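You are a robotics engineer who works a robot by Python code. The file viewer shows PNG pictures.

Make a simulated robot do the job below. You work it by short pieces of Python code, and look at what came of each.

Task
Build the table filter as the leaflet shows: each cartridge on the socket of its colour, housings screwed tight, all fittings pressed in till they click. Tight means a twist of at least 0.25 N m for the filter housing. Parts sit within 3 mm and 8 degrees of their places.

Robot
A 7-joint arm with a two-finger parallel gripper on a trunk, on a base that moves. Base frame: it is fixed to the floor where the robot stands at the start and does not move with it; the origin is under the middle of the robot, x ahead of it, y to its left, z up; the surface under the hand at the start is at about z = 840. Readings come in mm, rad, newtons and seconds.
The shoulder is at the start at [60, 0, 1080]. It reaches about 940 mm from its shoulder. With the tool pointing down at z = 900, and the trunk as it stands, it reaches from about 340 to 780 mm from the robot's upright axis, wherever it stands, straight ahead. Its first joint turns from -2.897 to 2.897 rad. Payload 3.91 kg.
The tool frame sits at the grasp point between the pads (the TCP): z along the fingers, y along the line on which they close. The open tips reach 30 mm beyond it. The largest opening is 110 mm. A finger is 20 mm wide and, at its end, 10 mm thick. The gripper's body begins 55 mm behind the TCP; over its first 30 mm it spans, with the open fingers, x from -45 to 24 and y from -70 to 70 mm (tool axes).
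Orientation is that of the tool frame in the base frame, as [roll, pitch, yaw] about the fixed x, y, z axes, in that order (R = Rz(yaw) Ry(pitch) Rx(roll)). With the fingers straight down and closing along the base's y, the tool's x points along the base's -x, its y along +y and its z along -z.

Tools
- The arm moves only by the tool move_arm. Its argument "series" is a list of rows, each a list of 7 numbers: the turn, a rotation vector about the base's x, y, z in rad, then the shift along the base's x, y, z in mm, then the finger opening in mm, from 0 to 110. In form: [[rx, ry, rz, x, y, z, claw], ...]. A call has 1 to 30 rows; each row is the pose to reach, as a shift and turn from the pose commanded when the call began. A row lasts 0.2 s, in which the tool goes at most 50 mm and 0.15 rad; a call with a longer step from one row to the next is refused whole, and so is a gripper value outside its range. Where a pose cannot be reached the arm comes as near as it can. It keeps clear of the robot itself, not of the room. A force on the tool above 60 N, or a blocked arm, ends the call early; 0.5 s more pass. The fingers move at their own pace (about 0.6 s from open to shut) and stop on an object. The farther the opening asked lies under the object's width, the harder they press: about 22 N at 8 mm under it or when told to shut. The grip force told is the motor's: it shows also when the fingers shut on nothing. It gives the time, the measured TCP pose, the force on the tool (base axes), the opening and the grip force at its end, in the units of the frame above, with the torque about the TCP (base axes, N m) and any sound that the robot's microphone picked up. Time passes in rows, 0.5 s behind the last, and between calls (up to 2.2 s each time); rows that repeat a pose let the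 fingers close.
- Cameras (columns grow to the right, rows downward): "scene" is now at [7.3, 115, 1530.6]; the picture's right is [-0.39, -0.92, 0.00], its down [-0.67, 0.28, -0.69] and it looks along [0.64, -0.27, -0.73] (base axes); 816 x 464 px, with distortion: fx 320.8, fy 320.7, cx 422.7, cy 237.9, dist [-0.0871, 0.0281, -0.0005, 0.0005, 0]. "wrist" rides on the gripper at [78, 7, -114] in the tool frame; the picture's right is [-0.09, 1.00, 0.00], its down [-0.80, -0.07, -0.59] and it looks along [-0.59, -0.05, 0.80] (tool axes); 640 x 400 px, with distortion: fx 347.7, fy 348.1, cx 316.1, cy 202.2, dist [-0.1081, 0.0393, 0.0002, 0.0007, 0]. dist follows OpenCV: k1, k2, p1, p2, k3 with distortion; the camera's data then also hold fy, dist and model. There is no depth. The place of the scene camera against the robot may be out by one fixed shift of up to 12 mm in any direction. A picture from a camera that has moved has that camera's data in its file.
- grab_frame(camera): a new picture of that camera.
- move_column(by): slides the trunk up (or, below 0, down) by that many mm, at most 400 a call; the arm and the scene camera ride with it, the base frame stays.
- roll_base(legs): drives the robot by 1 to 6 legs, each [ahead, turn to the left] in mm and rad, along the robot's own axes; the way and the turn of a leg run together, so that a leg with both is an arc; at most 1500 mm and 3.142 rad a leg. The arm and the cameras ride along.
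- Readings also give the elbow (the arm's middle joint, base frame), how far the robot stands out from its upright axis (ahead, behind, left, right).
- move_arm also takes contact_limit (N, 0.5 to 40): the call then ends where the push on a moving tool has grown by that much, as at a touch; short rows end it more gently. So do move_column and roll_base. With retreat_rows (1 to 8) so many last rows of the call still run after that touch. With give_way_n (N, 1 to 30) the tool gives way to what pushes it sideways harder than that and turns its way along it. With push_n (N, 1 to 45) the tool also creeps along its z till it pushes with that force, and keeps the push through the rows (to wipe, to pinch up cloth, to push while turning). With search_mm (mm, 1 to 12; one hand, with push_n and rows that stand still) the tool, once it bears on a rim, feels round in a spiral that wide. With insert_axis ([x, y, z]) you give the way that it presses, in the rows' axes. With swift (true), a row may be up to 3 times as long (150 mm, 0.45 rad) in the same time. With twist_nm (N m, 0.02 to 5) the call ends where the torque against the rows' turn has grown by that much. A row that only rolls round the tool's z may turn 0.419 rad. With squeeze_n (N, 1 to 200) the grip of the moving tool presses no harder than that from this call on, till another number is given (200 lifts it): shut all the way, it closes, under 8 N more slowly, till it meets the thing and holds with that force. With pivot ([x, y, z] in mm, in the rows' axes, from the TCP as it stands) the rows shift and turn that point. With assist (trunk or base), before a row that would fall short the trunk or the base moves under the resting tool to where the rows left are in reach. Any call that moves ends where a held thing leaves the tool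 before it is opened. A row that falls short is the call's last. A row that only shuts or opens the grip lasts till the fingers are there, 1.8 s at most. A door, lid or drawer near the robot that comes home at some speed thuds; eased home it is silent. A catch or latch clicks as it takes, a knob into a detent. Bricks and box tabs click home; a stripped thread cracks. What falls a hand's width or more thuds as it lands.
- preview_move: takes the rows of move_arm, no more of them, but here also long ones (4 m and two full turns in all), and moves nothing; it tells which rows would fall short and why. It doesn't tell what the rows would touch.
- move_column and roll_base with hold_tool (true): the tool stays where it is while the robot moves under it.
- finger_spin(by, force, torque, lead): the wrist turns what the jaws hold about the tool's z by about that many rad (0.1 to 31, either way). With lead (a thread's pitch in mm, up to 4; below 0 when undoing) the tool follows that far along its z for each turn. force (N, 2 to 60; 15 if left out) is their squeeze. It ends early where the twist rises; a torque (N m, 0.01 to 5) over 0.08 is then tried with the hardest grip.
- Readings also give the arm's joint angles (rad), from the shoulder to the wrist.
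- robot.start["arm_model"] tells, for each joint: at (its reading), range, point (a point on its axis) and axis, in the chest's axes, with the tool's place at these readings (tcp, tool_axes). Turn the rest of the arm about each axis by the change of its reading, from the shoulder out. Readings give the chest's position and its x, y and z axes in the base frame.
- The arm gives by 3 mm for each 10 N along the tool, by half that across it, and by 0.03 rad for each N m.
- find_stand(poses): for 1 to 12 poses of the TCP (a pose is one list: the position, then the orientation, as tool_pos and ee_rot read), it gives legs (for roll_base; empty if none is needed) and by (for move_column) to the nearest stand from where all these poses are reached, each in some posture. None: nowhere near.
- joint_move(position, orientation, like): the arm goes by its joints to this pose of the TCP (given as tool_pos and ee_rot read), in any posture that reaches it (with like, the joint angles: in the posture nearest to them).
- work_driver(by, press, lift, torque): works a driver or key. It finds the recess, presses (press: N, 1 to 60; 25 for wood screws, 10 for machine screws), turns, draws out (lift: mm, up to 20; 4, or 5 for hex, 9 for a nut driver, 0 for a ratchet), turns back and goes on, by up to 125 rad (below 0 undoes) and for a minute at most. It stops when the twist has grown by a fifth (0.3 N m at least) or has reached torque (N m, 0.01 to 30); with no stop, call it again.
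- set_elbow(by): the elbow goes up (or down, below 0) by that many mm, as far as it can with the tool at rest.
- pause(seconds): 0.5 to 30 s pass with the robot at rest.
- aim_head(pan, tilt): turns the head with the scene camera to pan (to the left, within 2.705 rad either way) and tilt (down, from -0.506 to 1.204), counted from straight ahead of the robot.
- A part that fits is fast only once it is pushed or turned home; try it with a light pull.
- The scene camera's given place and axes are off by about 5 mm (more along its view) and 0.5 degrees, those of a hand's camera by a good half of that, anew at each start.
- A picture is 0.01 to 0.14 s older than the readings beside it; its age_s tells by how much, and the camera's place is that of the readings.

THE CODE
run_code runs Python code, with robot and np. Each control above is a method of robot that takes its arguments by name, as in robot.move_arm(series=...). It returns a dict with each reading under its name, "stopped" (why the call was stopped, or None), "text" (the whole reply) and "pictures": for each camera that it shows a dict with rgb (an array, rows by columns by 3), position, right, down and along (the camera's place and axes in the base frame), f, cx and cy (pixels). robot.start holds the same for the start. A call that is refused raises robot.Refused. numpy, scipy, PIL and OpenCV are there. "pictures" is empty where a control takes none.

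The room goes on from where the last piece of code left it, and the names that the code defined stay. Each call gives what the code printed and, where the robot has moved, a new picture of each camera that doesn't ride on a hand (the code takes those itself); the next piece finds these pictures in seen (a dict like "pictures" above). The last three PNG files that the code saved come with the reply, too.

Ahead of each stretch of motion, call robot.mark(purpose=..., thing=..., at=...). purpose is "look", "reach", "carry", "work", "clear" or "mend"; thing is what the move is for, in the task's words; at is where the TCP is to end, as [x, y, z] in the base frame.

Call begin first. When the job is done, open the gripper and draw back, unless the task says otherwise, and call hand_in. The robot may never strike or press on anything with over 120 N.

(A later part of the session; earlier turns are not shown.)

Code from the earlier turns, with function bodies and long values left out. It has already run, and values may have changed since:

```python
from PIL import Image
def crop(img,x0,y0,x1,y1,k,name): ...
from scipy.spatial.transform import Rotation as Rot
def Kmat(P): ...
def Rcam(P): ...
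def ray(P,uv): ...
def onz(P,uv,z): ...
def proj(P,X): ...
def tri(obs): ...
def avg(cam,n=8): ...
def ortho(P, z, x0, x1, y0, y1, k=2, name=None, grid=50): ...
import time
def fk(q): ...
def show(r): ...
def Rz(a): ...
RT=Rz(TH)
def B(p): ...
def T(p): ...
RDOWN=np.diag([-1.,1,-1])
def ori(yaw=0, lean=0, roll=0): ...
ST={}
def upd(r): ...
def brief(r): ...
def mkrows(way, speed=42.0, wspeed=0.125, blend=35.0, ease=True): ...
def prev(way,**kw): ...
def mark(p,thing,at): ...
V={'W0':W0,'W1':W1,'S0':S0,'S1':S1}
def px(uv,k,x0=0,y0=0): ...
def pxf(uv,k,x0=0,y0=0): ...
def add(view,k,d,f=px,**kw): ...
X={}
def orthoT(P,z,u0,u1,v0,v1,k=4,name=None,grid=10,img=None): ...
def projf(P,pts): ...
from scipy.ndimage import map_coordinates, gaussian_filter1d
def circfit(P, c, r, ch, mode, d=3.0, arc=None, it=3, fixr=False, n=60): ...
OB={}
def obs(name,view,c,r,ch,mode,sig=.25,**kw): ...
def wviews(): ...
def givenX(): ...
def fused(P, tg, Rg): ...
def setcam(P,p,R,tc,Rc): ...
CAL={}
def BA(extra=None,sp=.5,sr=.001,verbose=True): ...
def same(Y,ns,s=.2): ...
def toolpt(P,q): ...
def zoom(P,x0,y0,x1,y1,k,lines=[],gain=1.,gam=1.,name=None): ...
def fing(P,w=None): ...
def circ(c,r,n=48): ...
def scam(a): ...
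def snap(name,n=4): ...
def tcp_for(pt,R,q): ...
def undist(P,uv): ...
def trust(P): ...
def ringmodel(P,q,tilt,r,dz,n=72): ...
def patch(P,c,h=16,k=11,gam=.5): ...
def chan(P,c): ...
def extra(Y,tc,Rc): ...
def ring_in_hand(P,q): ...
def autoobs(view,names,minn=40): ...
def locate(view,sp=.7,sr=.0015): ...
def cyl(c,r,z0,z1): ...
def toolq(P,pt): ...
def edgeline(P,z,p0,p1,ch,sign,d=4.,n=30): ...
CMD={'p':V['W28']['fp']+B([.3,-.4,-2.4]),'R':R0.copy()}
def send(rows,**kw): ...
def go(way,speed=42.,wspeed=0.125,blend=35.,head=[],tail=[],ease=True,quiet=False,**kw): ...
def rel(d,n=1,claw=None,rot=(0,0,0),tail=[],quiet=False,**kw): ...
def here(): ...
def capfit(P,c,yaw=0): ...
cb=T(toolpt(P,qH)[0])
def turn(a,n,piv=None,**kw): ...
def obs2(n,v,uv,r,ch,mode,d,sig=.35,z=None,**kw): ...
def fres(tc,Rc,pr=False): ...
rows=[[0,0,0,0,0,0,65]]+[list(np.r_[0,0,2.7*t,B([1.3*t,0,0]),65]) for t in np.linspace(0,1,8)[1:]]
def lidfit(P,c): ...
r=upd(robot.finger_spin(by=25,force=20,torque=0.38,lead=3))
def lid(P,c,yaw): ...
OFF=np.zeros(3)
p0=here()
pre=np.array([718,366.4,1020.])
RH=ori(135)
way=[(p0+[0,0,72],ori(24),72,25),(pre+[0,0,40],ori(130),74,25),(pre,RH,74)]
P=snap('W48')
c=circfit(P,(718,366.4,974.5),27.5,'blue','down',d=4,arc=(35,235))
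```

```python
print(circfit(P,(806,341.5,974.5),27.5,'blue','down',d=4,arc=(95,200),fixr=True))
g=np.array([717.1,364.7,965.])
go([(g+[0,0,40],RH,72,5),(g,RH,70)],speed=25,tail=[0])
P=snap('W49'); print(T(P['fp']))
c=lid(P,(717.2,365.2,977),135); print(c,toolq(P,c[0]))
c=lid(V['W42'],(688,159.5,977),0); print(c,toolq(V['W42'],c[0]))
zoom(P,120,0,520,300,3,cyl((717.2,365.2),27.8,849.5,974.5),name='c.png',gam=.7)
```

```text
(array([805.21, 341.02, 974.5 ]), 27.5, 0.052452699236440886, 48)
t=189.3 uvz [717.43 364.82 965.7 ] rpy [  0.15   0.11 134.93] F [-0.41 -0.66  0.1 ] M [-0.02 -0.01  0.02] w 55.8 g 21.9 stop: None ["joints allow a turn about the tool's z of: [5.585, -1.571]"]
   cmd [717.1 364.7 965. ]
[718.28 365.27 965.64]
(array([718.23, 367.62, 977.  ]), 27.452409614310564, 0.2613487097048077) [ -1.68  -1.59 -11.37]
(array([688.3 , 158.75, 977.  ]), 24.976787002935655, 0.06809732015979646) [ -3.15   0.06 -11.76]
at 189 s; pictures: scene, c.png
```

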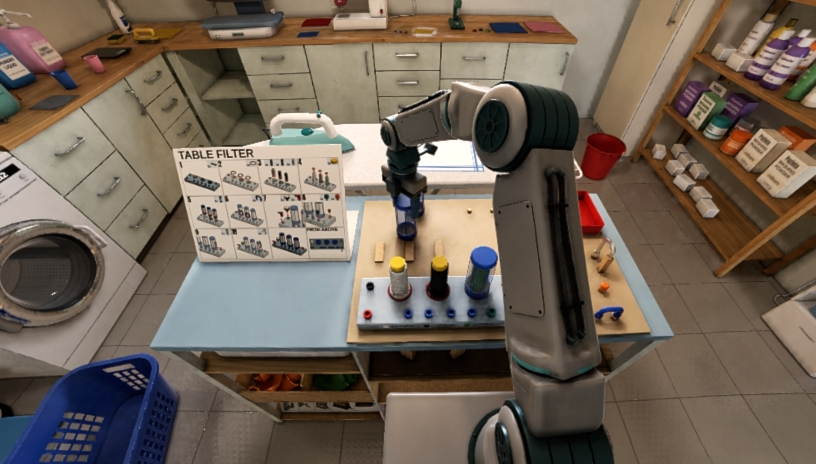

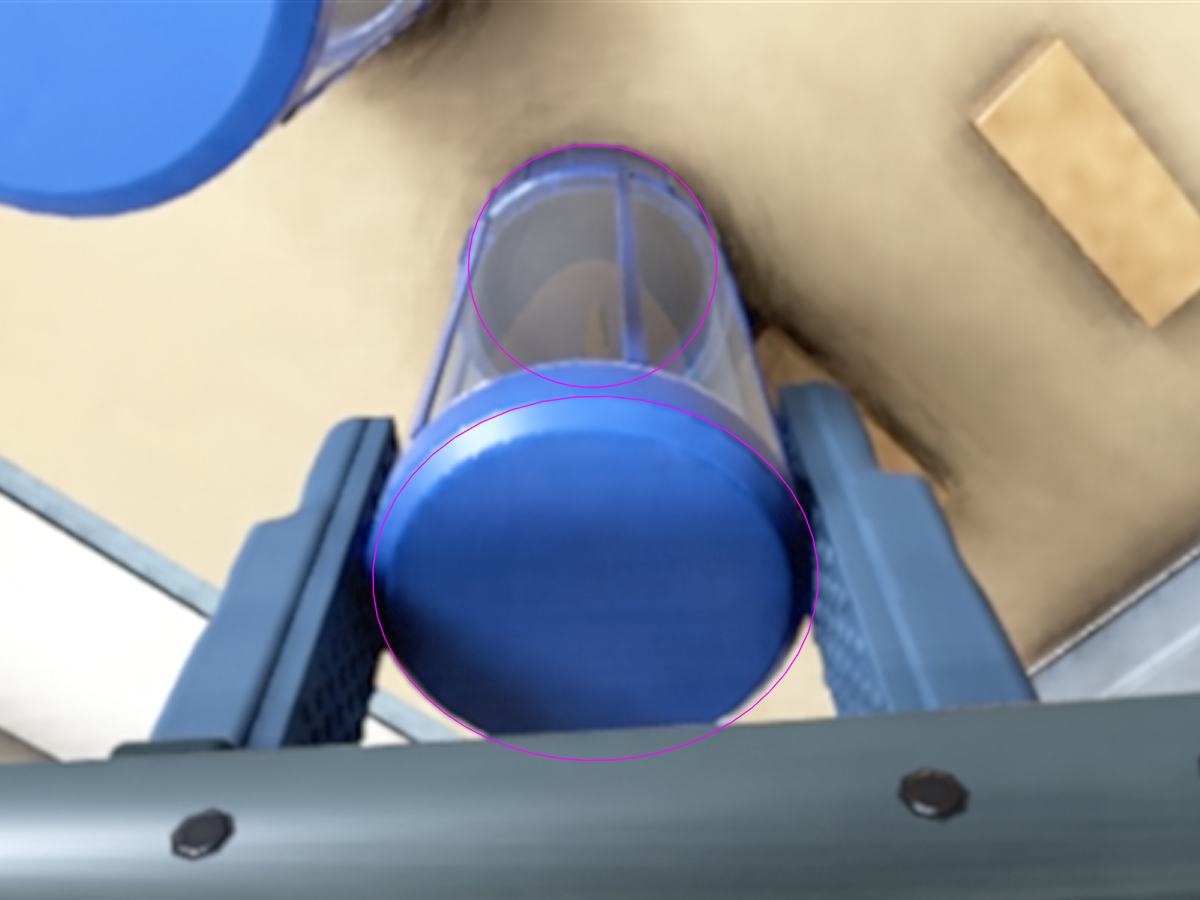

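```python
qH=np.array([-.7,.2,116.1]); RP=ori(180)
def place_housing(s_,RP,Rstart,via=None):
    p0=here(); tgt=tcp_for([s_[0],s_[1],899],RP,qH)-OFF
    way=[(p0+[0,0,150],Rstart,0,70 if via is None else via),(tgt+[0,0,135],RP,0,22),(tgt+[0,0,100],RP,0,1)]
    prev(way+[(tgt,RP,0)],wspeed=.14)
    mark('carry','filter housing',tgt-[0,0,8])
    ST['p']=CMD['p'].copy(); ST['R']=CMD['R'].copy()
    rows=mkrows(way,40,.14).tolist(); last=np.array(rows[-1])
    for dz in (12,30,50,70,86,96,100): rows.append(list(last-[0,0,0,0,0,dz,0]))
    r=send(rows); brief(r); print(r['joint angles'],here())
OFF=np.array([.2,.4,0])
place_housing(X['sW'],RP,RH)
P=snap('W50'); autoobs('W50',['pK','pR','pB1','pB2','pB3','pB4'],45); locate('W50')
cb=T(toolpt(P,qH)[0]); print('bottom',cb,'socket',X['sW'],'err',T(P['fp'])-here())
zoom(P,0,0,640,300,2.3,[circ(cb,27.8)]+[circ(X[n],5) for n in ('pK','pR','pB1','pB2','pB3','pB4')],name='c.png',gam=.7)
zoom(P,250,20,390,150,7,[],name='a.png',gam=.7)
```

```text
14 every row is in reach
t=193.6 uvz [ 510.78  380.74 1015.  ] rpy [ -0.03  -0.06 179.74] F [ 0.41  0.66 -0.8 ] M [-0.03 -0.02  0.01] w 55.8 g 22.0 stop: None ["joints allow a turn about the tool's z of: [5.76, -1.396]"]
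[0.058, 0.302, 0.682, 2.11, -0.262, 0.812, -2.381] [ 510.98  380.62 1015.1 ]
pK [ 1.19 -1.33] r=5.89 sg=0.65 n=46 REJ
pR [ 4.17 -1.74] r=6.01 sg=0.66 n=38 REJ
pB1 [1.2  2.74] r=4.49 sg=0.47 n=60 REJ
pB2 [2.6  0.09] r=5.23 sg=0.74 n=45 REJ
pB3 [-0.22  0.49] r=4.46 sg=0.28 n=51 REJ
pB4 [-1.59 -0.38] r=4.87 sg=0.65 n=54 REJ
Traceback (most recent call last):
  File "code75", line 14, in <module>
    P=snap('W50'); autoobs('W50',['pK','pR','pB1','pB2','pB3','pB4'],45); locate('W50')
                                                                          ~~~~~~^^^^^^^
  File "code29", line 21, in locate
    s=least_squares(res,np.zeros(6),loss='soft_l1',f_scale=2.); P.update(cam(s.x))
  File "code29", line 19, in res
    uv=projf(cam(a),np.array([X[n] for n in ns])@RT.T)
                    ~~~~~~~~~~~~~~~~~~~~~~~~~~~~^~~~~
ValueError: matmul: Input operand 1 has a mismatch in its core dimension 0, with gufunc signature (n?,k),(k,m?)->(n?,m?) (size 3 is different from 0)
at 194 s; pictures: scene
```

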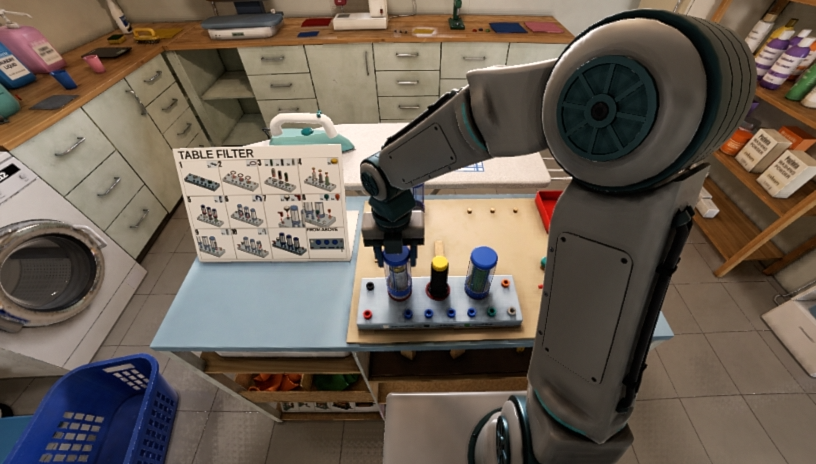

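```python
P=V['W50']; cb=T(toolpt(P,qH)[0]); print('bottom',cb,'socket',X['sW'],T(P['fp']))
zoom(P,0,0,640,300,2.3,[circ(cb,27.8)]+[circ(X[n],5) for n in ('pK','pR','pB1','pB2','pB3','pB4')],name='c.png',gam=.7)
zoom(P,250,20,390,150,7,[circ(X['sW']*[1,1,0]+[0,0,883],28.5)],name='a.png',gam=.7)
```

```text
bottom [510.43 380.78 899.17] socket [510.48 380.82 894.13] [ 511.2   381.   1015.27]
at 194 s; pictures: c.png, a.png
```

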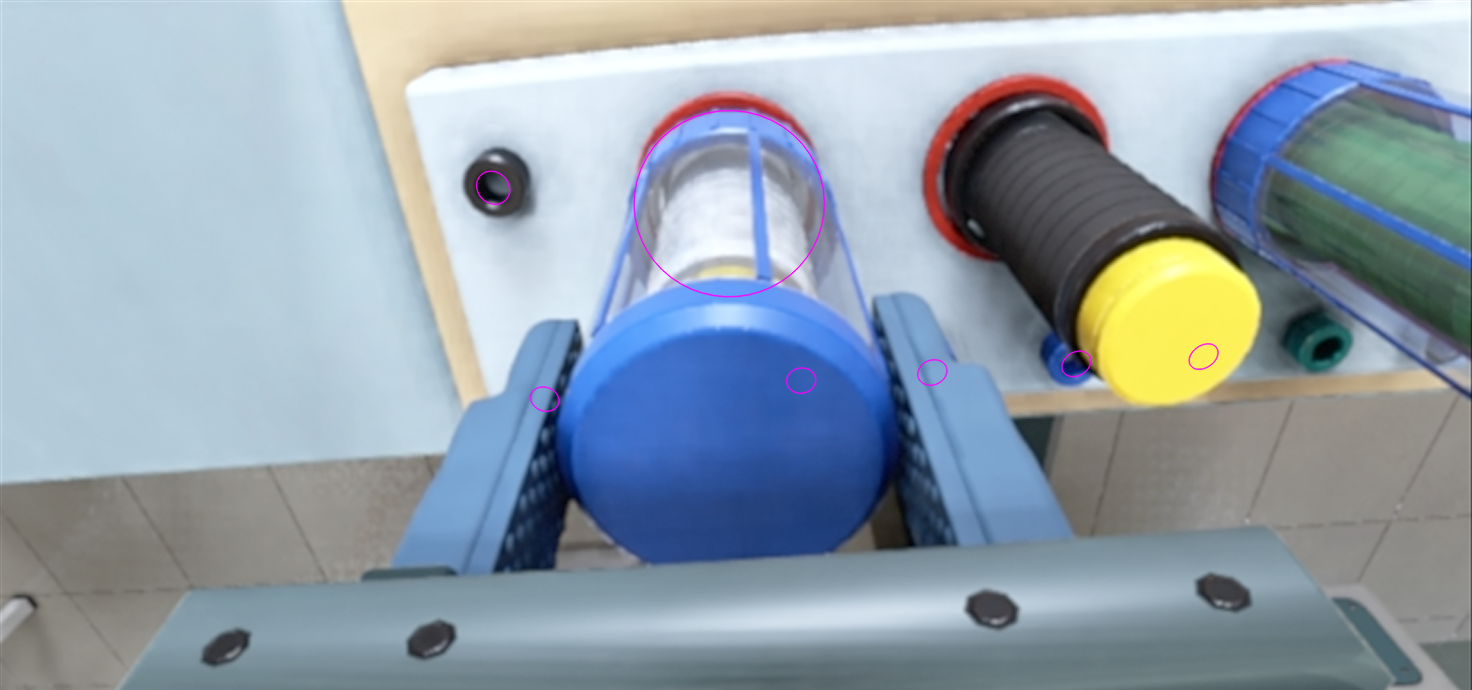

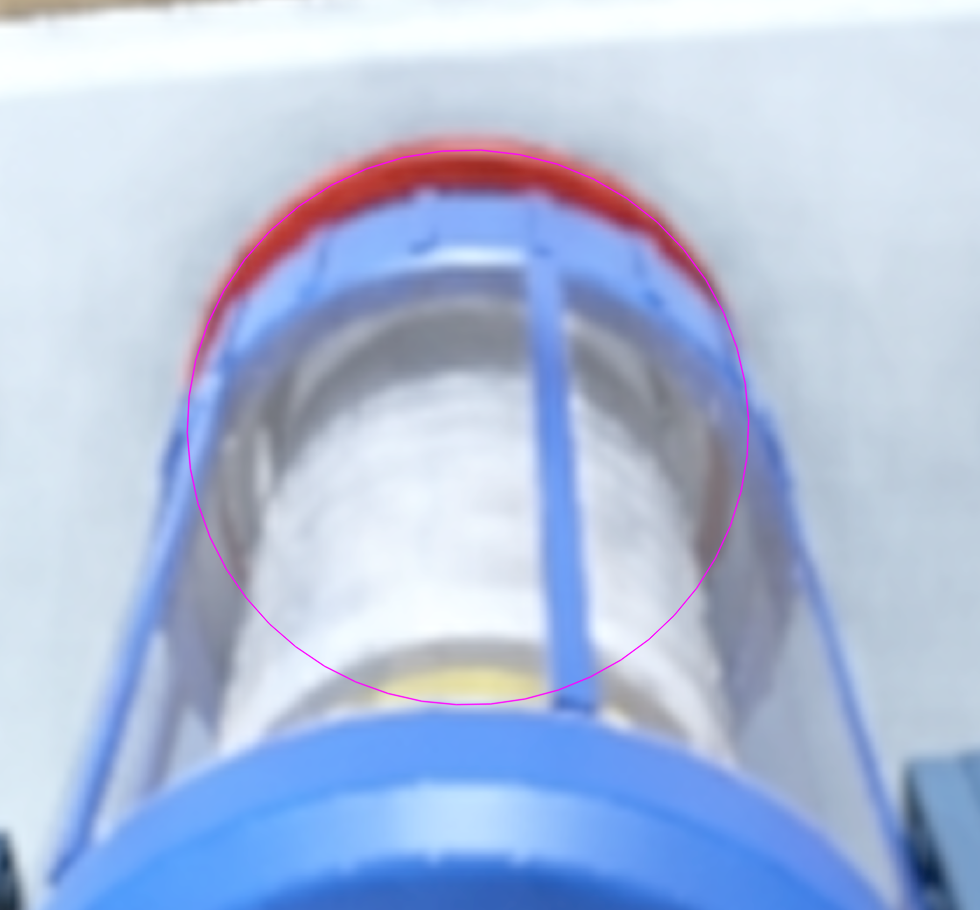

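```python
p0=here()
go([(p0+[0,0,-12],RP,0)],speed=2.5,contact_limit=5,ease=False)
P=snap('W51'); cb=T(toolpt(P,qH)[0]); print('bottom',cb,T(P['fp']))
def ramp(a,mx=.4):
    for n in range(1,40):
        k=np.arange(n); st=np.minimum(1,np.minimum((k+1)/1.6,(n-k)/1.6))*mx
        if st.sum()>=abs(a): break
    return np.cumsum(st)/st.sum()*a
if 890<cb[2]<893.6:
    mark('work','filter housing',T(P['fp'])+[0,0,-3])
    rows=[[0,0,-a,0,0,0,0] for a in ramp(5.2)]
    r=upd(robot.move_arm(series=rows,push_n=5,twist_nm=.3)); brief(r); print(r['joint angles'])
    P=snap('W52'); print(T(P['fp']))
    zoom(P,0,0,640,300,2.3,[circ(X[n],5) for n in ('pK','pR','pB1','pB2','pB3','pB4')],name='c.png',gam=.7)
```

```text
t=195.1 uvz [ 510.88  381.72 1010.  ] rpy [  0.09  -0.17 179.79] F [-0.41  0.29 -1.4 ] M [-0.01  0.04 -0.01] w 55.7 g 22.5 stop: stopped in row 5: the force on the tool changed by as much as was asked; the commanded pose now lies on the row's line, as far along as the tool got ["joints allow a turn about the tool's z of: [5.76, -1.396]", "stopped in row 5: the force on the tool changed by as much as was asked; the commanded pose now lies on the row's line, as far along as the tool got"]
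   cmd [ 510.88  381.72 1010.  ]
bottom [510.59 382.15 893.79] [ 511.74  382.61 1009.89]
at 195 s; pictures: scene
```

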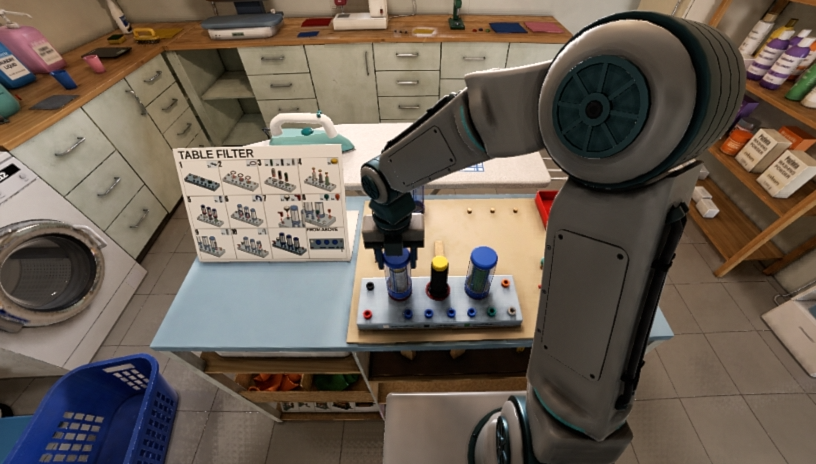

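```python
for v in ('W50','W51'):
    P=V[v]
    c=circfit(P,X['pK']+[0,0,.3],9.2,'lum','up',d=1.8,arc=(90,270)); print(v,'pK outer',c[0]-X['pK'],c[1:])
    OB['pK'][v]=(projf(P,B(c[0]-[0,0,.3]))[0],.5)
    autoobs(v,['pT'],40); locate(v)
    print('bottom',T(toolpt(P,qH)[0]))
for v in ('W6','W7','W21'): 
    c=circfit(V[v],X['pK']+[0,0,.3],9.2,'lum','up',d=1.8,arc=(-80,90)); print(v,'pK outer',c[0]-X['pK'],c[1:])
a=zoom(V['W50'],260,30,375,130,6,[],gam=.8); b=zoom(V['W51'],260,30,375,130,6,[],gam=.8); Image.fromarray(np.hstack([a,b])).save('a.png')
```

```text
W50 pK outer [ 1.19 -1.47  0.3 ] (10.56875997256193, 0.21479456308153116, 60)
pT [0.4  0.26] r=4.96 sg=0.34 n=60 
W50 shift [-0.35  0.63  1.01] rot [ 0.54 -0.    1.83] res [ 0.42 -0.46 -0.91  1.3 ] TCP [ 510.85  381.63 1016.28] rpy [ -0.02  -0.05 179.83]
bottom [510.06 381.47 900.18]
W51 pK outer [ 1.36 -0.17  0.3 ] (11.156179584573202, 0.6850008311811747, 60)
pT [-0.35  0.33] r=5.03 sg=0.22 n=60 
W51 shift [-0.49 -0.17  0.18] rot [ 0.55 -0.1   2.94] res [ 0.24 -0.9  -0.09  1.81] TCP [ 511.25  382.44 1010.07] rpy [  0.1   -0.22 179.95]
bottom [510.1  382.03 893.97]
W6 pK outer [-1.17 -0.28  0.3 ] (9.09453681275875, 0.08308797314829575, 60)
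W7 pK outer [-1.13 -0.18  0.3 ] (8.962220770050573, 0.08802505029372402, 60)
W21 pK outer [-0.88 -0.22  0.3 ] (9.234725942147637, 0.08326903815850244, 60)
at 195 s; pictures: a.png
```

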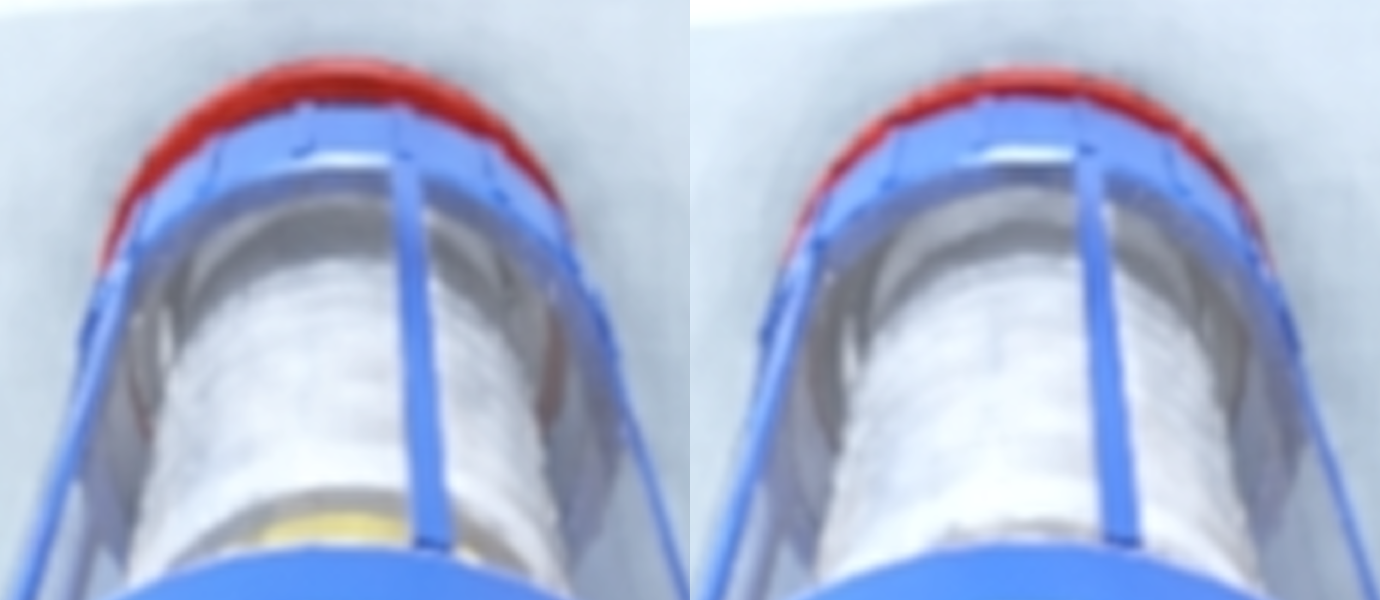

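```python
for v in ('W50','W51'): OB['pK'].pop(v)
mark('work','filter housing',here()+[0,-1,-2])
rows=[list(np.r_[0,0,0,B(d),0]) for d in ([0,-.6,0],[.1,-1,-.3],[.1,-1,-1.5],[.1,-1,-2.8],[.1,-1,-4],[.1,-1,-4.5])]
r=send(rows); brief(r)
P=snap('W52'); autoobs('W52',['pT'],40); print('bottom',T(toolpt(P,qH)[0]),T(P['fp']))
a=zoom(V['W51'],260,30,375,130,6,[],gam=.8); b=zoom(V['W52'],260,30,375,130,6,[],gam=.8); Image.fromarray(np.hstack([a,b])).save('a.png')
```

```text
t=196.4 uvz [ 510.91  381.62 1009.9 ] rpy [  0.09  -0.17 179.79] F [-0.66  1.99 11.5 ] M [-0.05  0.24 -0.01] w 55.7 g 22.3 stop: None ["joints allow a turn about the tool's z of: [6.283, -1.396]"]
pT [-0.39  0.2 ] r=5.11 sg=0.31 n=60 
bottom [510.64 382.07 893.74] [ 511.78  382.53 1009.83]
at 196 s; pictures: scene, a.png
```

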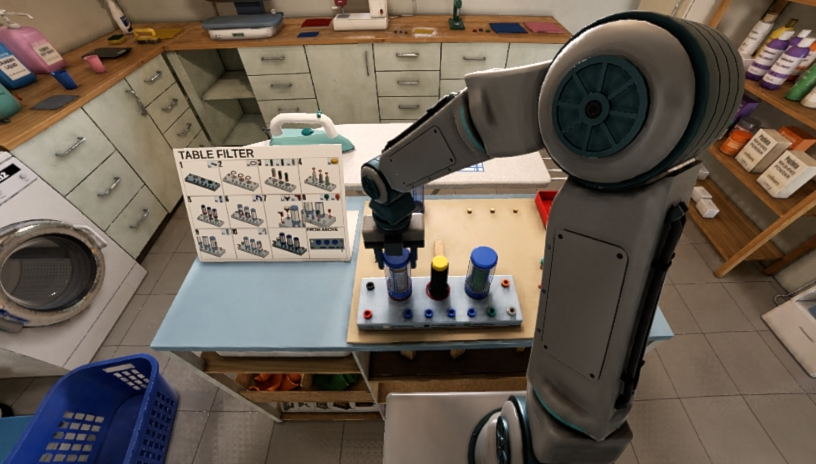

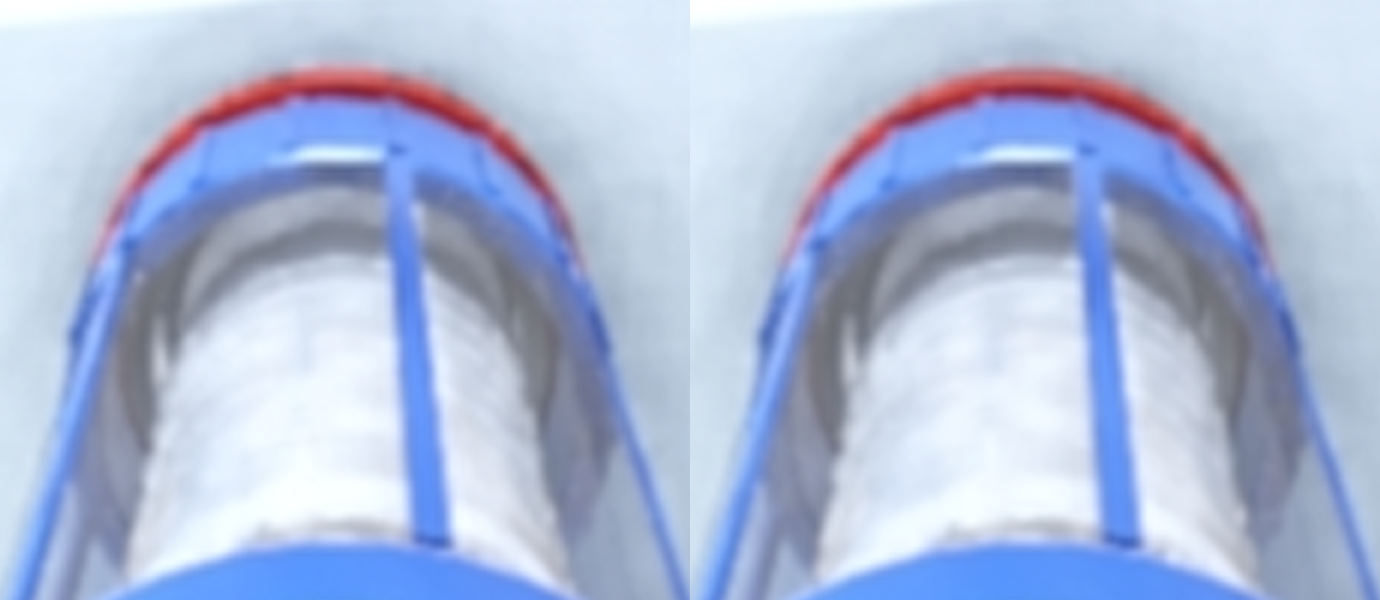

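```python
rel([0,.4,2.5],1,quiet=True)
rows=[[0,0,-a,0,0,0,0] for a in ramp(5.2)]
r=upd(robot.move_arm(series=rows,push_n=5,twist_nm=.3)); brief(r); print(r['joint angles'])
P=snap('W53'); print(T(P['fp']))
zoom(P,0,0,640,300,2.3,[circ(X[n],5) for n in ('pK','pR','pB1','pB2','pB3','pB4')],name='c.png',gam=.7)
```

```text
t=200.3 uvz [ 510.47  380.74 1005.8 ] rpy [   0.21   -0.23 -118.21] F [-2.62  2.5   1.1 ] M [0.   0.05 0.02] w 55.7 g 22.3 stop: None ["joints allow a turn about the tool's z of: [1.396, -6.283]"]
[-0.771, 0.269, -0.265, 2.117, 0.098, 0.768, 2.48]
[ 509.95  382.6  1006.26]
at 200 s; pictures: scene, c.png
```

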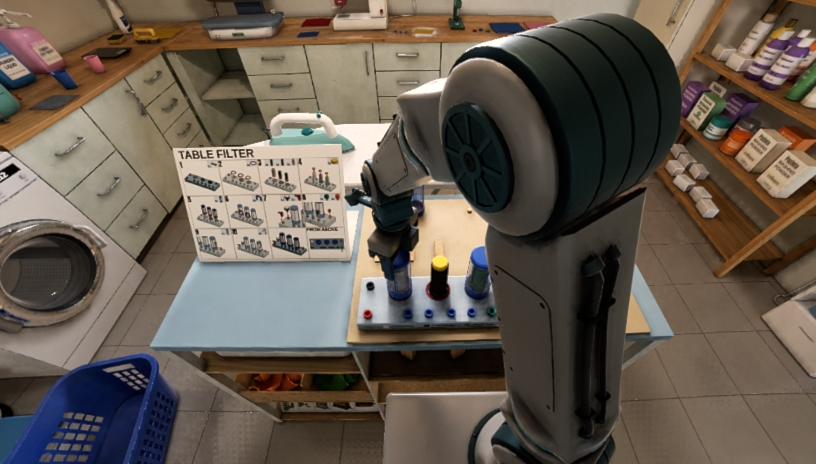

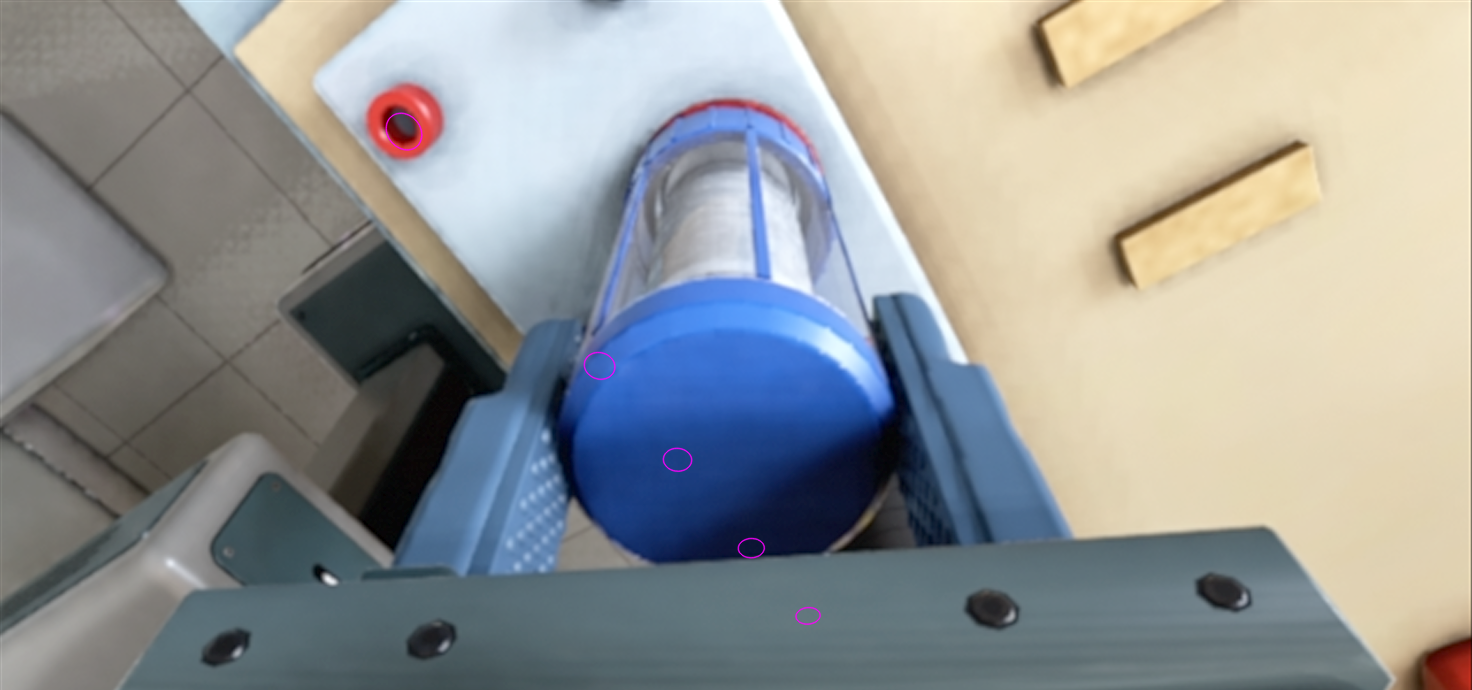

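```python
A=[];bb=[]
for v in wviews():
    P=V[v]; A.append(np.c_[P['tR'],np.eye(3)]); bb.append(P['pos0']-P['tp'])
A=np.vstack(A);bb=np.concatenate(bb)
sol=np.linalg.lstsq(np.vstack([A,np.r_[np.zeros(5),1][None]*2]),np.r_[bb,0],rcond=None)[0]; print(sol[:3],T(sol[3:]),'rms',(A@sol-bb).reshape(-1,3).std(0))
for v in wviews():
    P=V[v]
    if abs(np.degrees(Rot.from_matrix(RT.T@P['tR']@RDOWN.T).as_euler('xyz'))[2])>30 or v in('W0','W8','W44','W46'): print(v,T(P['pos0']-P['tp']-P['tR']@sol[:3]-sol[3:]),np.degrees(Rot.from_matrix(P['R0']@CAL['Rg'].T@P['tR'].T).as_rotvec()))
```

```text
[  78.33    7.25 -115.07] [0.95 0.97 0.16] rms [0.81 0.8  0.69]
W0 [-0.3   1.93  0.37] [ 0.09  0.03 -0.04]
W8 [ 1.16 -0.01 -0.09] [0.09 0.06 0.08]
W38 [-0.11  0.86  0.91] [-0.03  0.13 -0.04]
W44 [-0.46 -0.28  0.6 ] [ 0.   -0.07 -0.06]
W45 [ 0.51  0.91 -0.51] [ 0.08  0.17 -0.11]
W46 [-0.45 -0.22 -1.17] [-0.03  0.03  0.02]
W48 [ 0.7  -1.13 -0.21] [ 0.06  0.02 -0.18]
W49 [-0.57 -0.18 -0.21] [ 0.07  0.02 -0.06]
W50 [-1.08 -1.31  0.55] [-0.1  -0.01 -0.01]
W51 [-0.05 -0.07 -0.31] [-0.05  0.12 -0.03]
W52 [-0.05 -0.07 -0.21] [-0.04  0.1  -0.03]
W53 [-1.34  1.26  0.96] [ 0.21  0.07 -0.17]
at 200 s; pictures: none, as the robot has not moved
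```

```python
TG=sol[:3].copy(); BIAS=sol[3:].copy()
def givenX():
    R=Rot.from_matrix(np.array([V[v]['tR'].T@V[v]['R0'] for v in wviews()])).mean().as_matrix(); return TG,R
def fused(P,tg,Rg):
    R2=P['R0']@Rg.T; R=Rot.from_matrix(np.array([P['tR'],R2])).mean().as_matrix()
    return .6*P['tp']+.4*(P['pos0']-BIAS-R@tg),R
CAL['tg']=TG
setcam(V['W53'],*fused(V['W53'],TG,CAL['Rg']),CAL['tc'],CAL['Rc'])
obs('pR','W53',T(onz(V['W53'],px((403,128),2.3),892.1)),5.1,'R','up',d=1.5,sig=.4)
old={k:np.array(v) for k,v in X.items()}
t0=time.time(); s=BA(extra,verbose=0,sp=.5,sr=.0012); print(time.time()-t0,s.cost,s.x[:6],CAL['tc'])
fres(CAL['tc'],CAL['Rc'],True)
for n in OB: print(n,X[n],X[n]-old[n])
X['sK']=(X['sW']+X['sG'])/2
for v in ['W38','W44','W45','W46','W47','W50','W51','W52','W53']:
    P=V[v]; p,R=fused(P,CAL['tg'],CAL['Rg']); print(v,T(P['fp']),T(P['fp']-p),np.degrees(Rot.from_matrix(P['fR']@R.T).as_rotvec()),'tp',T(P['tp']))
```

```text
pR W53 [447.14 451.78 892.1 ] r=5.11 sg=0.17 n=60
32.720197439193726 48.41704813115306 [-2.16 -0.55  0.8   1.13  0.44 -5.19] [  76.17    6.71 -114.27]
finger [ 9.76  2.   30.09 -1.28] [-1.06 -1.16 -0.36  0.46  0.47 -0.23 -0.58  0.65  0.55  0.96  1.24  0.82  0.65  0.3  -0.71 -2.25 -0.48  1.    0.09 -1.28]
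gauge [507.58 -50.28 890.8 ] [-0.3  -0.03 -0.18]
pO [517.51 130.77 892.07] [-0.32 -0.03 -0.04]
sW [510.17 380.79 894.06] [-0.31 -0.03 -0.07]
sG [508.09 200.85 893.88] [-0.31 -0.03 -0.06]
gG [508.94 201.13 898.98] [-0.31 -0.03 -0.08]
gW [510.12 380.77 898.55] [-0.31 -0.03 -0.05]
ring2 [645.39 362.39 861.75] [-0.36 -0.08 -0.07]
ring3 [648.05 283.12 861.71] [-0.38 -0.09 -0.05]
ring1 [645.92 439.49 861.72] [-0.38 -0.06 -0.06]
pW [443.41 131.71 892.09] [-0.31 -0.04 -0.05]
pT [444.17 176.62 892.12] [-0.32 -0.04 -0.03]
pB4 [444.68 221.6  892.1 ] [-0.31 -0.03 -0.05]
pB3 [445.11 266.68 892.09] [-0.31 -0.04 -0.07]
pB2 [445.56 316.56 892.02] [-0.31 -0.03 -0.05]
capA [657.26 -23.92 862.32] [-0.36 -0.04 -0.03]
pK [521.15 450.66 892.06] [-0.34 -0.08 -0.05]
pB1 [446.09 361.61 892.09] [-0.33  0.01 -0.02]
pR [446.77 451.39 892.01] [-0.15  0.24 -0.11]
W38 [ 419.42 -172.29  881.67] [0. 0. 0.] [0. 0. 0.] tp [ 419.51 -172.61  881.3 ]
W44 [ 505.62  200.64 1007.84] [-0.28 -0.31  0.18] [-0.01  0.01 -0.  ] tp [ 506.06  201.07 1007.4 ]
W45 [ 510.18  201.59 1007.01] [-0.08  0.04  0.47] [-0.    0.01  0.1 ] tp [ 510.14  201.15 1006.7 ]
W46 [ 508.71  201.72 1004.3 ] [-0.54 -0.8   0.07] [-0.02  0.02 -0.01] tp [ 509.45  202.61 1004.7 ]
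W47 [508.12 200.94 995.09] [ 0.24 -0.39 -0.28] [-0.03 -0.   -0.01] tp [507.8  201.85 995.9 ]
W50 [ 510.17  380.33 1015.2 ] [-0.21  0.16 -0.  ] [ 0.01  0.01 -0.02] tp [ 510.78  380.74 1015.  ]
W51 [ 511.05  381.72 1009.72] [ 0.22  0.06 -0.18] [ 0.01 -0.02  0.01] tp [ 510.88  381.72 1010.  ]
W52 [ 511.07  381.68 1009.61] [ 0.21  0.11 -0.22] [ 0.01 -0.02  0.01] tp [ 510.91  381.62 1009.9 ]
W53 [ 509.57  380.81 1006.26] [-0.28 -0.53  0.1 ] [-0.01  0.02  0.02] tp [ 510.47  380.74 1005.8 ]
at 200 s; pictures: none, as the robot has not moved
```

```python
def back(a,shift,close=True,w=65):
    sh=list(B(shift))
    rows=[[0,0,0]+sh+[w]]+[[0,0,x]+sh+[w] for x in ramp(a,.41)]
    if close: rows.append(rows[-1][:6]+[0])
    r=upd(robot.move_arm(series=rows)); ST['claw']=rows[-1][6]; brief(r); return r
def fwd(a,push=4):
    r=upd(robot.move_arm(series=[[0,0,-x,0,0,0,0] for x in ramp(a,.41)],push_n=push,twist_nm=.25)); brief(r); return r
mark('work','filter housing',[510.2,380.8,1001])
back(5.3,[-.7,1.1,1.5]); r=fwd(5.4)
if not r['stopped']:
    back(5.4,[0,0,1.5]); r=fwd(5.4)
print(r['joint angles'])
P=snap('W54'); print(T(P['fp']))
zoom(P,0,0,640,300,2.3,[circ(X[n],5) for n in ('pK','pR')],name='c.png',gam=.7)
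```

```text
t=204.7 uvz [ 510.69  380.39 1005.7 ] rpy [   0.15   -0.23 -174.53] F [-0.35 -2.75  0.6 ] M [ 0.01 -0.01 -0.02] w 54.9 g 22.6 stop: None ["joints allow a turn about the tool's z of: [6.283, -1.396]"]
t=208.4 uvz [ 511.04  381.24 1004.3 ] rpy [   0.03   -0.17 -123.83] F [-0.06  0.19  3.  ] M [ 0.01 -0.01  0.08] w 54.9 g 21.6 stop: None ["joints allow a turn about the tool's z of: [1.396, -6.283]"]
t=212.7 uvz [ 510.59  380.99 1004.  ] rpy [   0.26   -0.17 -174.71] F [-0.04 -2.75  1.  ] M [ 0.05 -0.03  0.02] w 55.2 g 21.9 stop: None ["joints allow a turn about the tool's z of: [6.283, -1.396]"]
t=216.3 uvz [ 509.07  380.17 1000.7 ] rpy [   0.32   -0.34 -123.83] F [ 0.37 -3.99  6.4 ] M [0.07 0.08 0.05] w 55.2 g 21.7 stop: None ["joints allow a turn about the tool's z of: [1.396, -6.283]"]
[-0.794, 0.281, -0.288, 2.124, 0.106, 0.754, 2.571]
[ 508.77  380.61 1000.55]
at 216 s; pictures: scene, c.png
```

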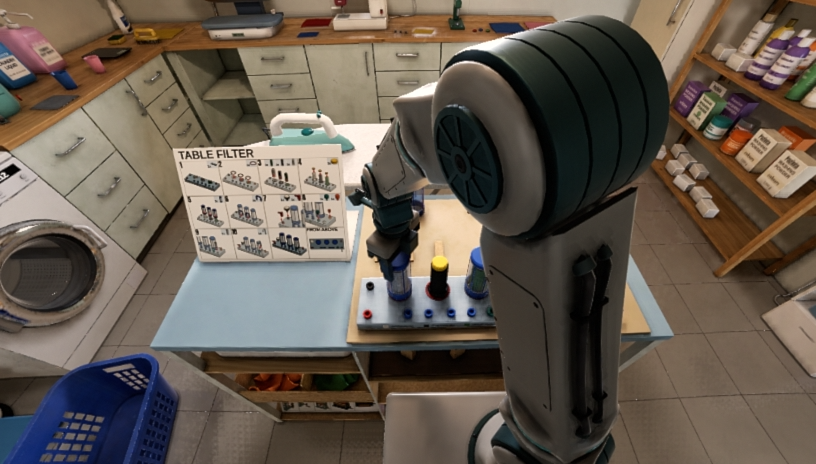

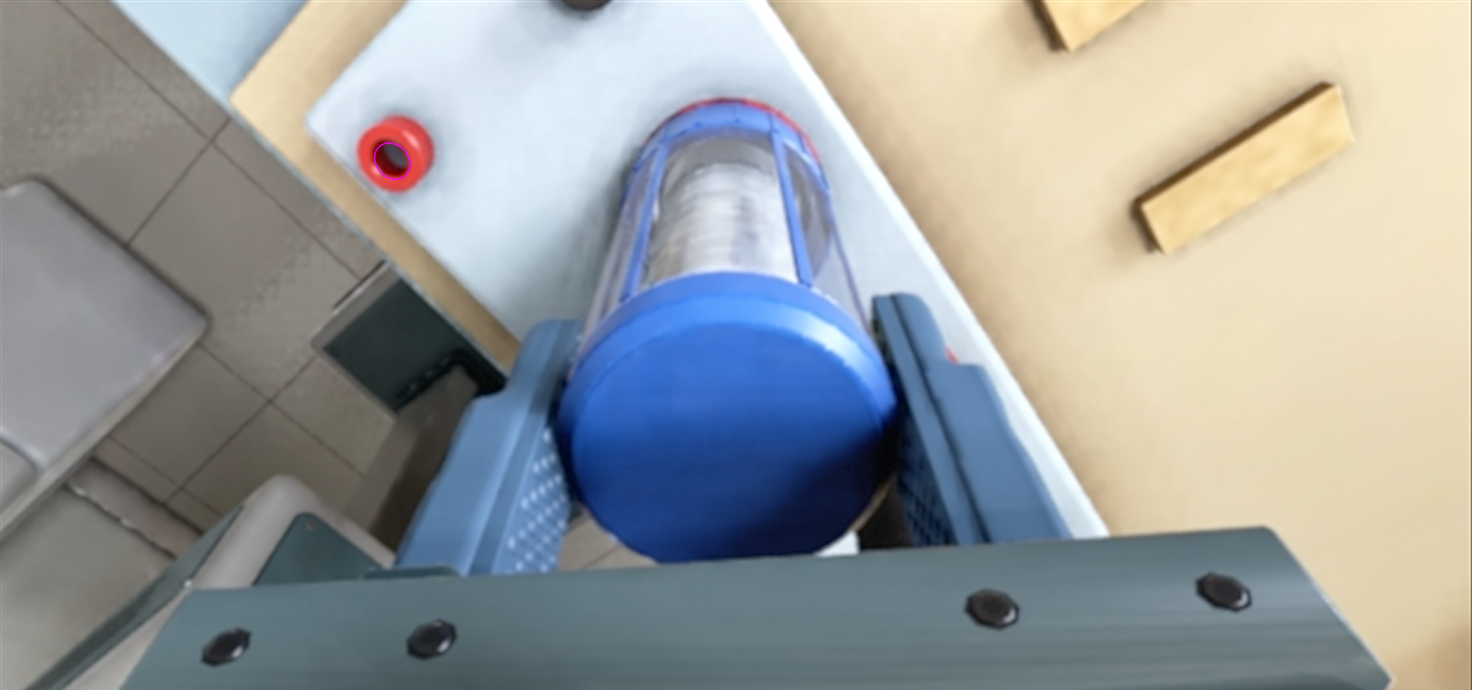

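```python
back(3.2,[.9,-1.0,1.5],close=False)
r=upd(robot.finger_spin(by=8,force=20,torque=0.38,lead=3)); ST['claw']=r['width']; brief(r)
P=snap('W55'); print(T(P['fp']))
yaw=np.degrees(Rot.from_matrix(RT.T@P['fR']@RDOWN.T).as_euler('xyz'))[2]
for z in (1009,1011,1013): print(z,lid(P,(510.2,380.8,z),yaw))
zoom(P,0,0,640,300,2.3,[circ(X[n],5) for n in ('pK','pR','pB1','pB2','pB3')]+[circ((510.2,380.8,1011),24.8)],name='c.png',gam=.7)
```

```text
t=218.7 uvz [ 510.56  378.87 1000.9 ] rpy [ 0.09 -0.34 59.76] F [ 0.92 -0.22  0.  ] M [-0.01  0.02  0.  ] w 65.3 g 0.1 stop: None ["joints allow a turn about the tool's z of: [4.538, -3.491]"]
t=231.9 uvz [510.4  380.93 998.4 ] rpy [ -0.03  -0.4  -62.12] F [-0.13 -0.25 -0.6 ] M [-0.01 -0.01  0.  ] w 69.8 g 0.1 stop: the twist at the wrist rose to the torque asked for ['mean force: [-0.07, 0.07, 0.1]', 'fingers rolled: 2.985', 'strokes: 3', 'stopped: the twist at the wrist rose to the torque asked for']
[509.77 381.11 998.3 ]
1009 (array([ 512.8 ,  381.45, 1009.  ]), 26.644779048380258, 0.7257463057203518)
1011 (array([ 514.71,  375.79, 1011.  ]), 30.18063605444597, 1.0241638140126452)
1013 (array([ 508.64,  380.79, 1013.  ]), 23.68036940031718, 0.6871366742888142)
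at 232 s; pictures: scene, c.png
```

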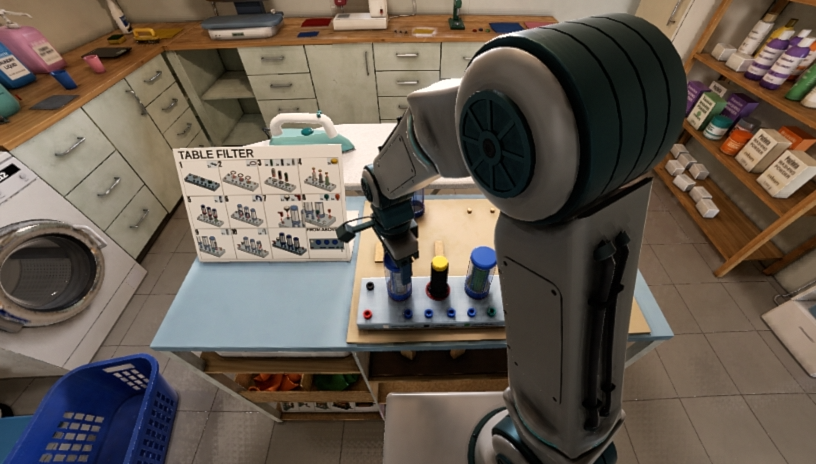

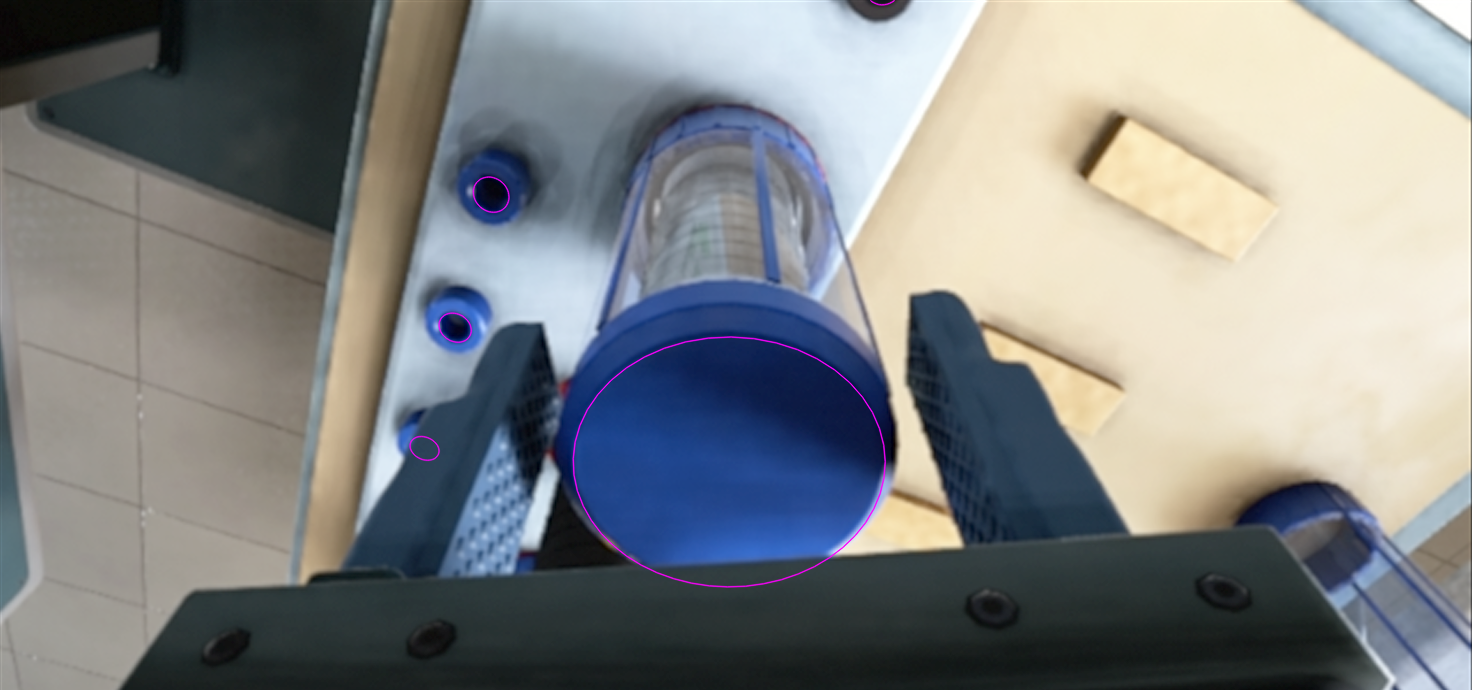

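```python
autoobs('W55',['pB1','pB2'],45); locate('W55'); P=V['W55']
c=circfit(V['W48'],(805.2,341,974.5),27.5,'blue','down',d=3,arc=(95,200),fixr=True); print(c)
print(circfit(V['W49'],(805.2,341,974.5),27.5,'blue','down',d=3,arc=(100,190),fixr=True))
CMD['p']=P['fp'].copy(); CMD['R']=P['fR'].copy(); OFF=np.zeros(3)
p0=here(); pre=np.array([805.1,341.,1020.]); RH=ori(70)
way=[(p0+[0,0,70],ori(-50),72,25),(pre+[0,0,40],ori(62),74,25),(pre,RH,74)]
prev(way,wspeed=.145)
mark('reach','filter housing',pre-[0,0,55])
go(way,wspeed=.145)
P=snap('W56'); print(T(P['fp']),ST['r']['joint angles'])
c=circfit(P,(805,341,974.5),27.5,'blue','down',d=4,arc=(-30,170)); print(c)
zoom(P,0,0,640,300,2.3,cyl(c[0],27.6,849.5,974.5),name='c.png')
```

```text
pB1 [-0.13  0.27] r=5.00 sg=0.23 n=60 
pB2 [-0.1   0.25] r=4.93 sg=0.13 n=60 
W55 shift [ 0.11 -0.2   0.06] rot [-0.11 -0.01  0.04] res [-0.05 -0.04  0.06  0.14] TCP [509.88 380.91 998.36] rpy [ -0.    -0.36 -62.1 ]
(array([804.2, 340.4, 974.5]), 27.5, 0.059581617739360514, 49)
(array([804.27, 339.64, 974.5 ]), 27.5, 0.09932666028570022, 60)
19 every row is in reach
t=236.1 uvz [ 807.25  339.75 1018.2 ] rpy [-0.15  0.29 70.24] F [-1.67  0.6   0.3 ] M [-0.02  0.03  0.01] w 72.7 g 0.1 stop: None ["joints allow a turn about the tool's z of: [4.189, -2.269]"]
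   cmd [ 805.1  341.  1020. ]
[ 807.08  340.24 1018.43] [-0.148, 0.909, 0.262, 0.963, -0.22, 1.293, -0.881]
(array([805.32, 339.11, 974.5 ]), 27.46691382497962, 0.11861401452345498, 60)
at 236 s; pictures: scene, c.png
```

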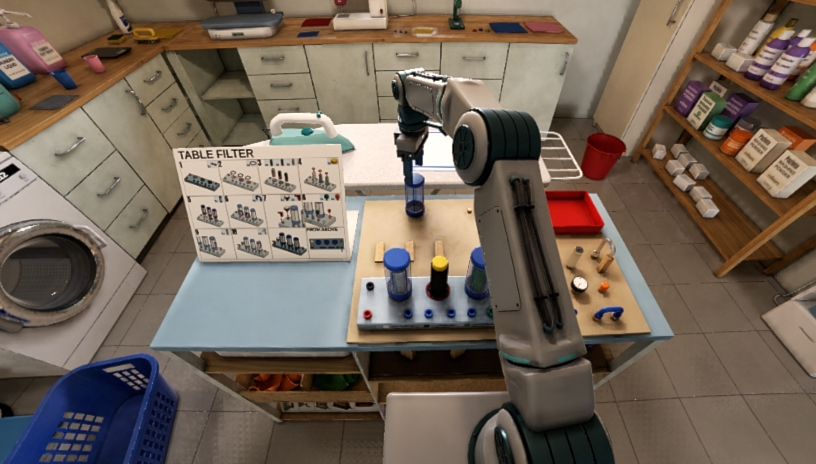

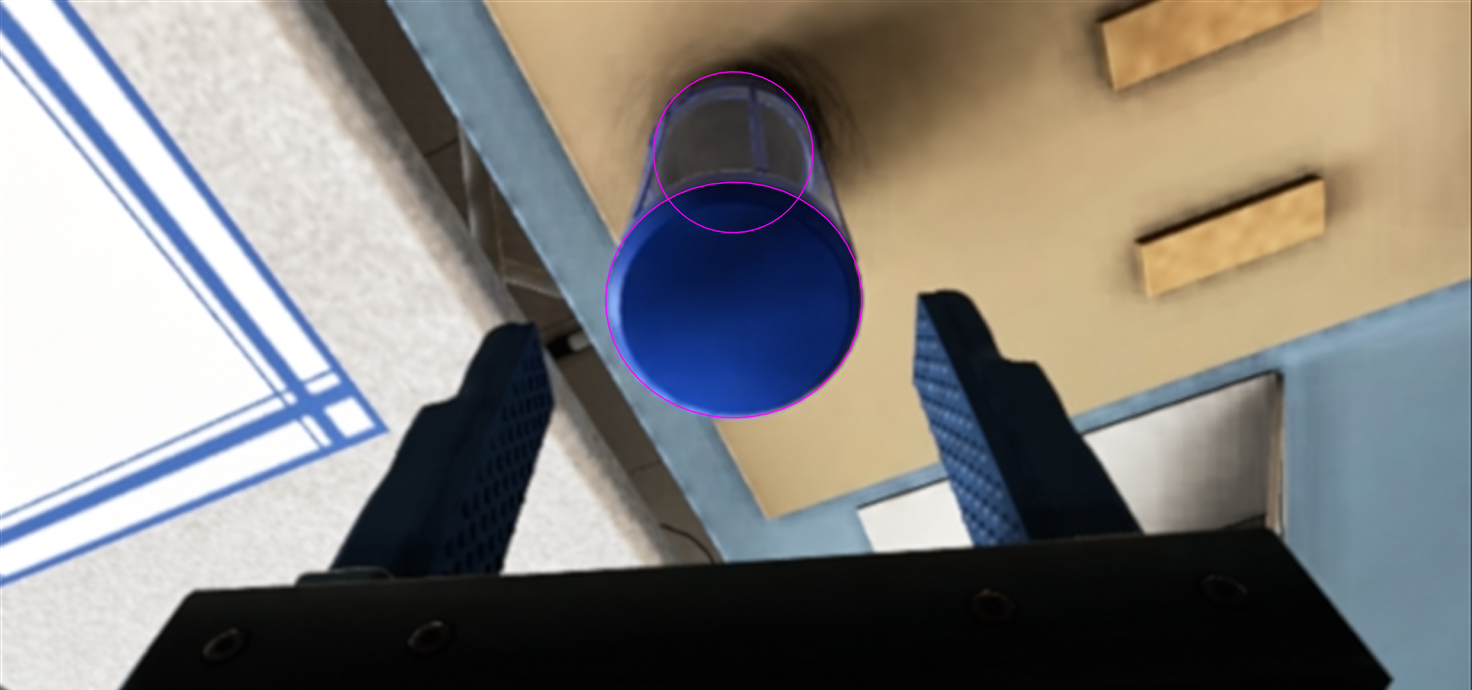

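```python
CMD['R']=V['W56']['fR'].copy(); CMD['p']=CMD['p']+B([1.2,-.5,-1.])
g=np.array([804.9,339.5,965.])
go([(g+[0,0,40],RH,72,5),(g,RH,70)],speed=25,tail=[0])
P=snap('W57'); print(T(P['fp']))
def lidband(P):
    # pixel row of the lid's lower edge and of the collar's bottom, at the middle column
    I=chan(P,'blue')[:,312:322].mean(1); g_=gaussian_filter1d(I,.8,order=1); i=110+np.argmax(g_[110:135]); w=np.clip(g_[i-2:i+3],0,None); return (w*np.arange(i-2,i+3)).sum()/w.sum()
for v in ('W42','W44','W49','W51','W57'): print(v,lidband(V[v]))
zoom(P,120,0,520,300,3,cyl(g,27.8,849.5,974.5),name='c.png',gam=.7)
```

```text
t=238.3 uvz [803.8 338.4 966. ] rpy [ 0.15 -0.11 69.79] F [-0.51 -0.38  0.7 ] M [ 0.01  0.01 -0.01] w 55.2 g 21.8 stop: None ["joints allow a turn about the tool's z of: [4.363, -2.443]"]
   cmd [804.9 339.5 965. ]
[803.74 339.08 965.52]
W42 126.8757409910117
W44 126.80772371067852
W49 120.24894127043045
W51 120.20939491876521
W57 121.1498130230565
at 238 s; pictures: scene, c.png
```

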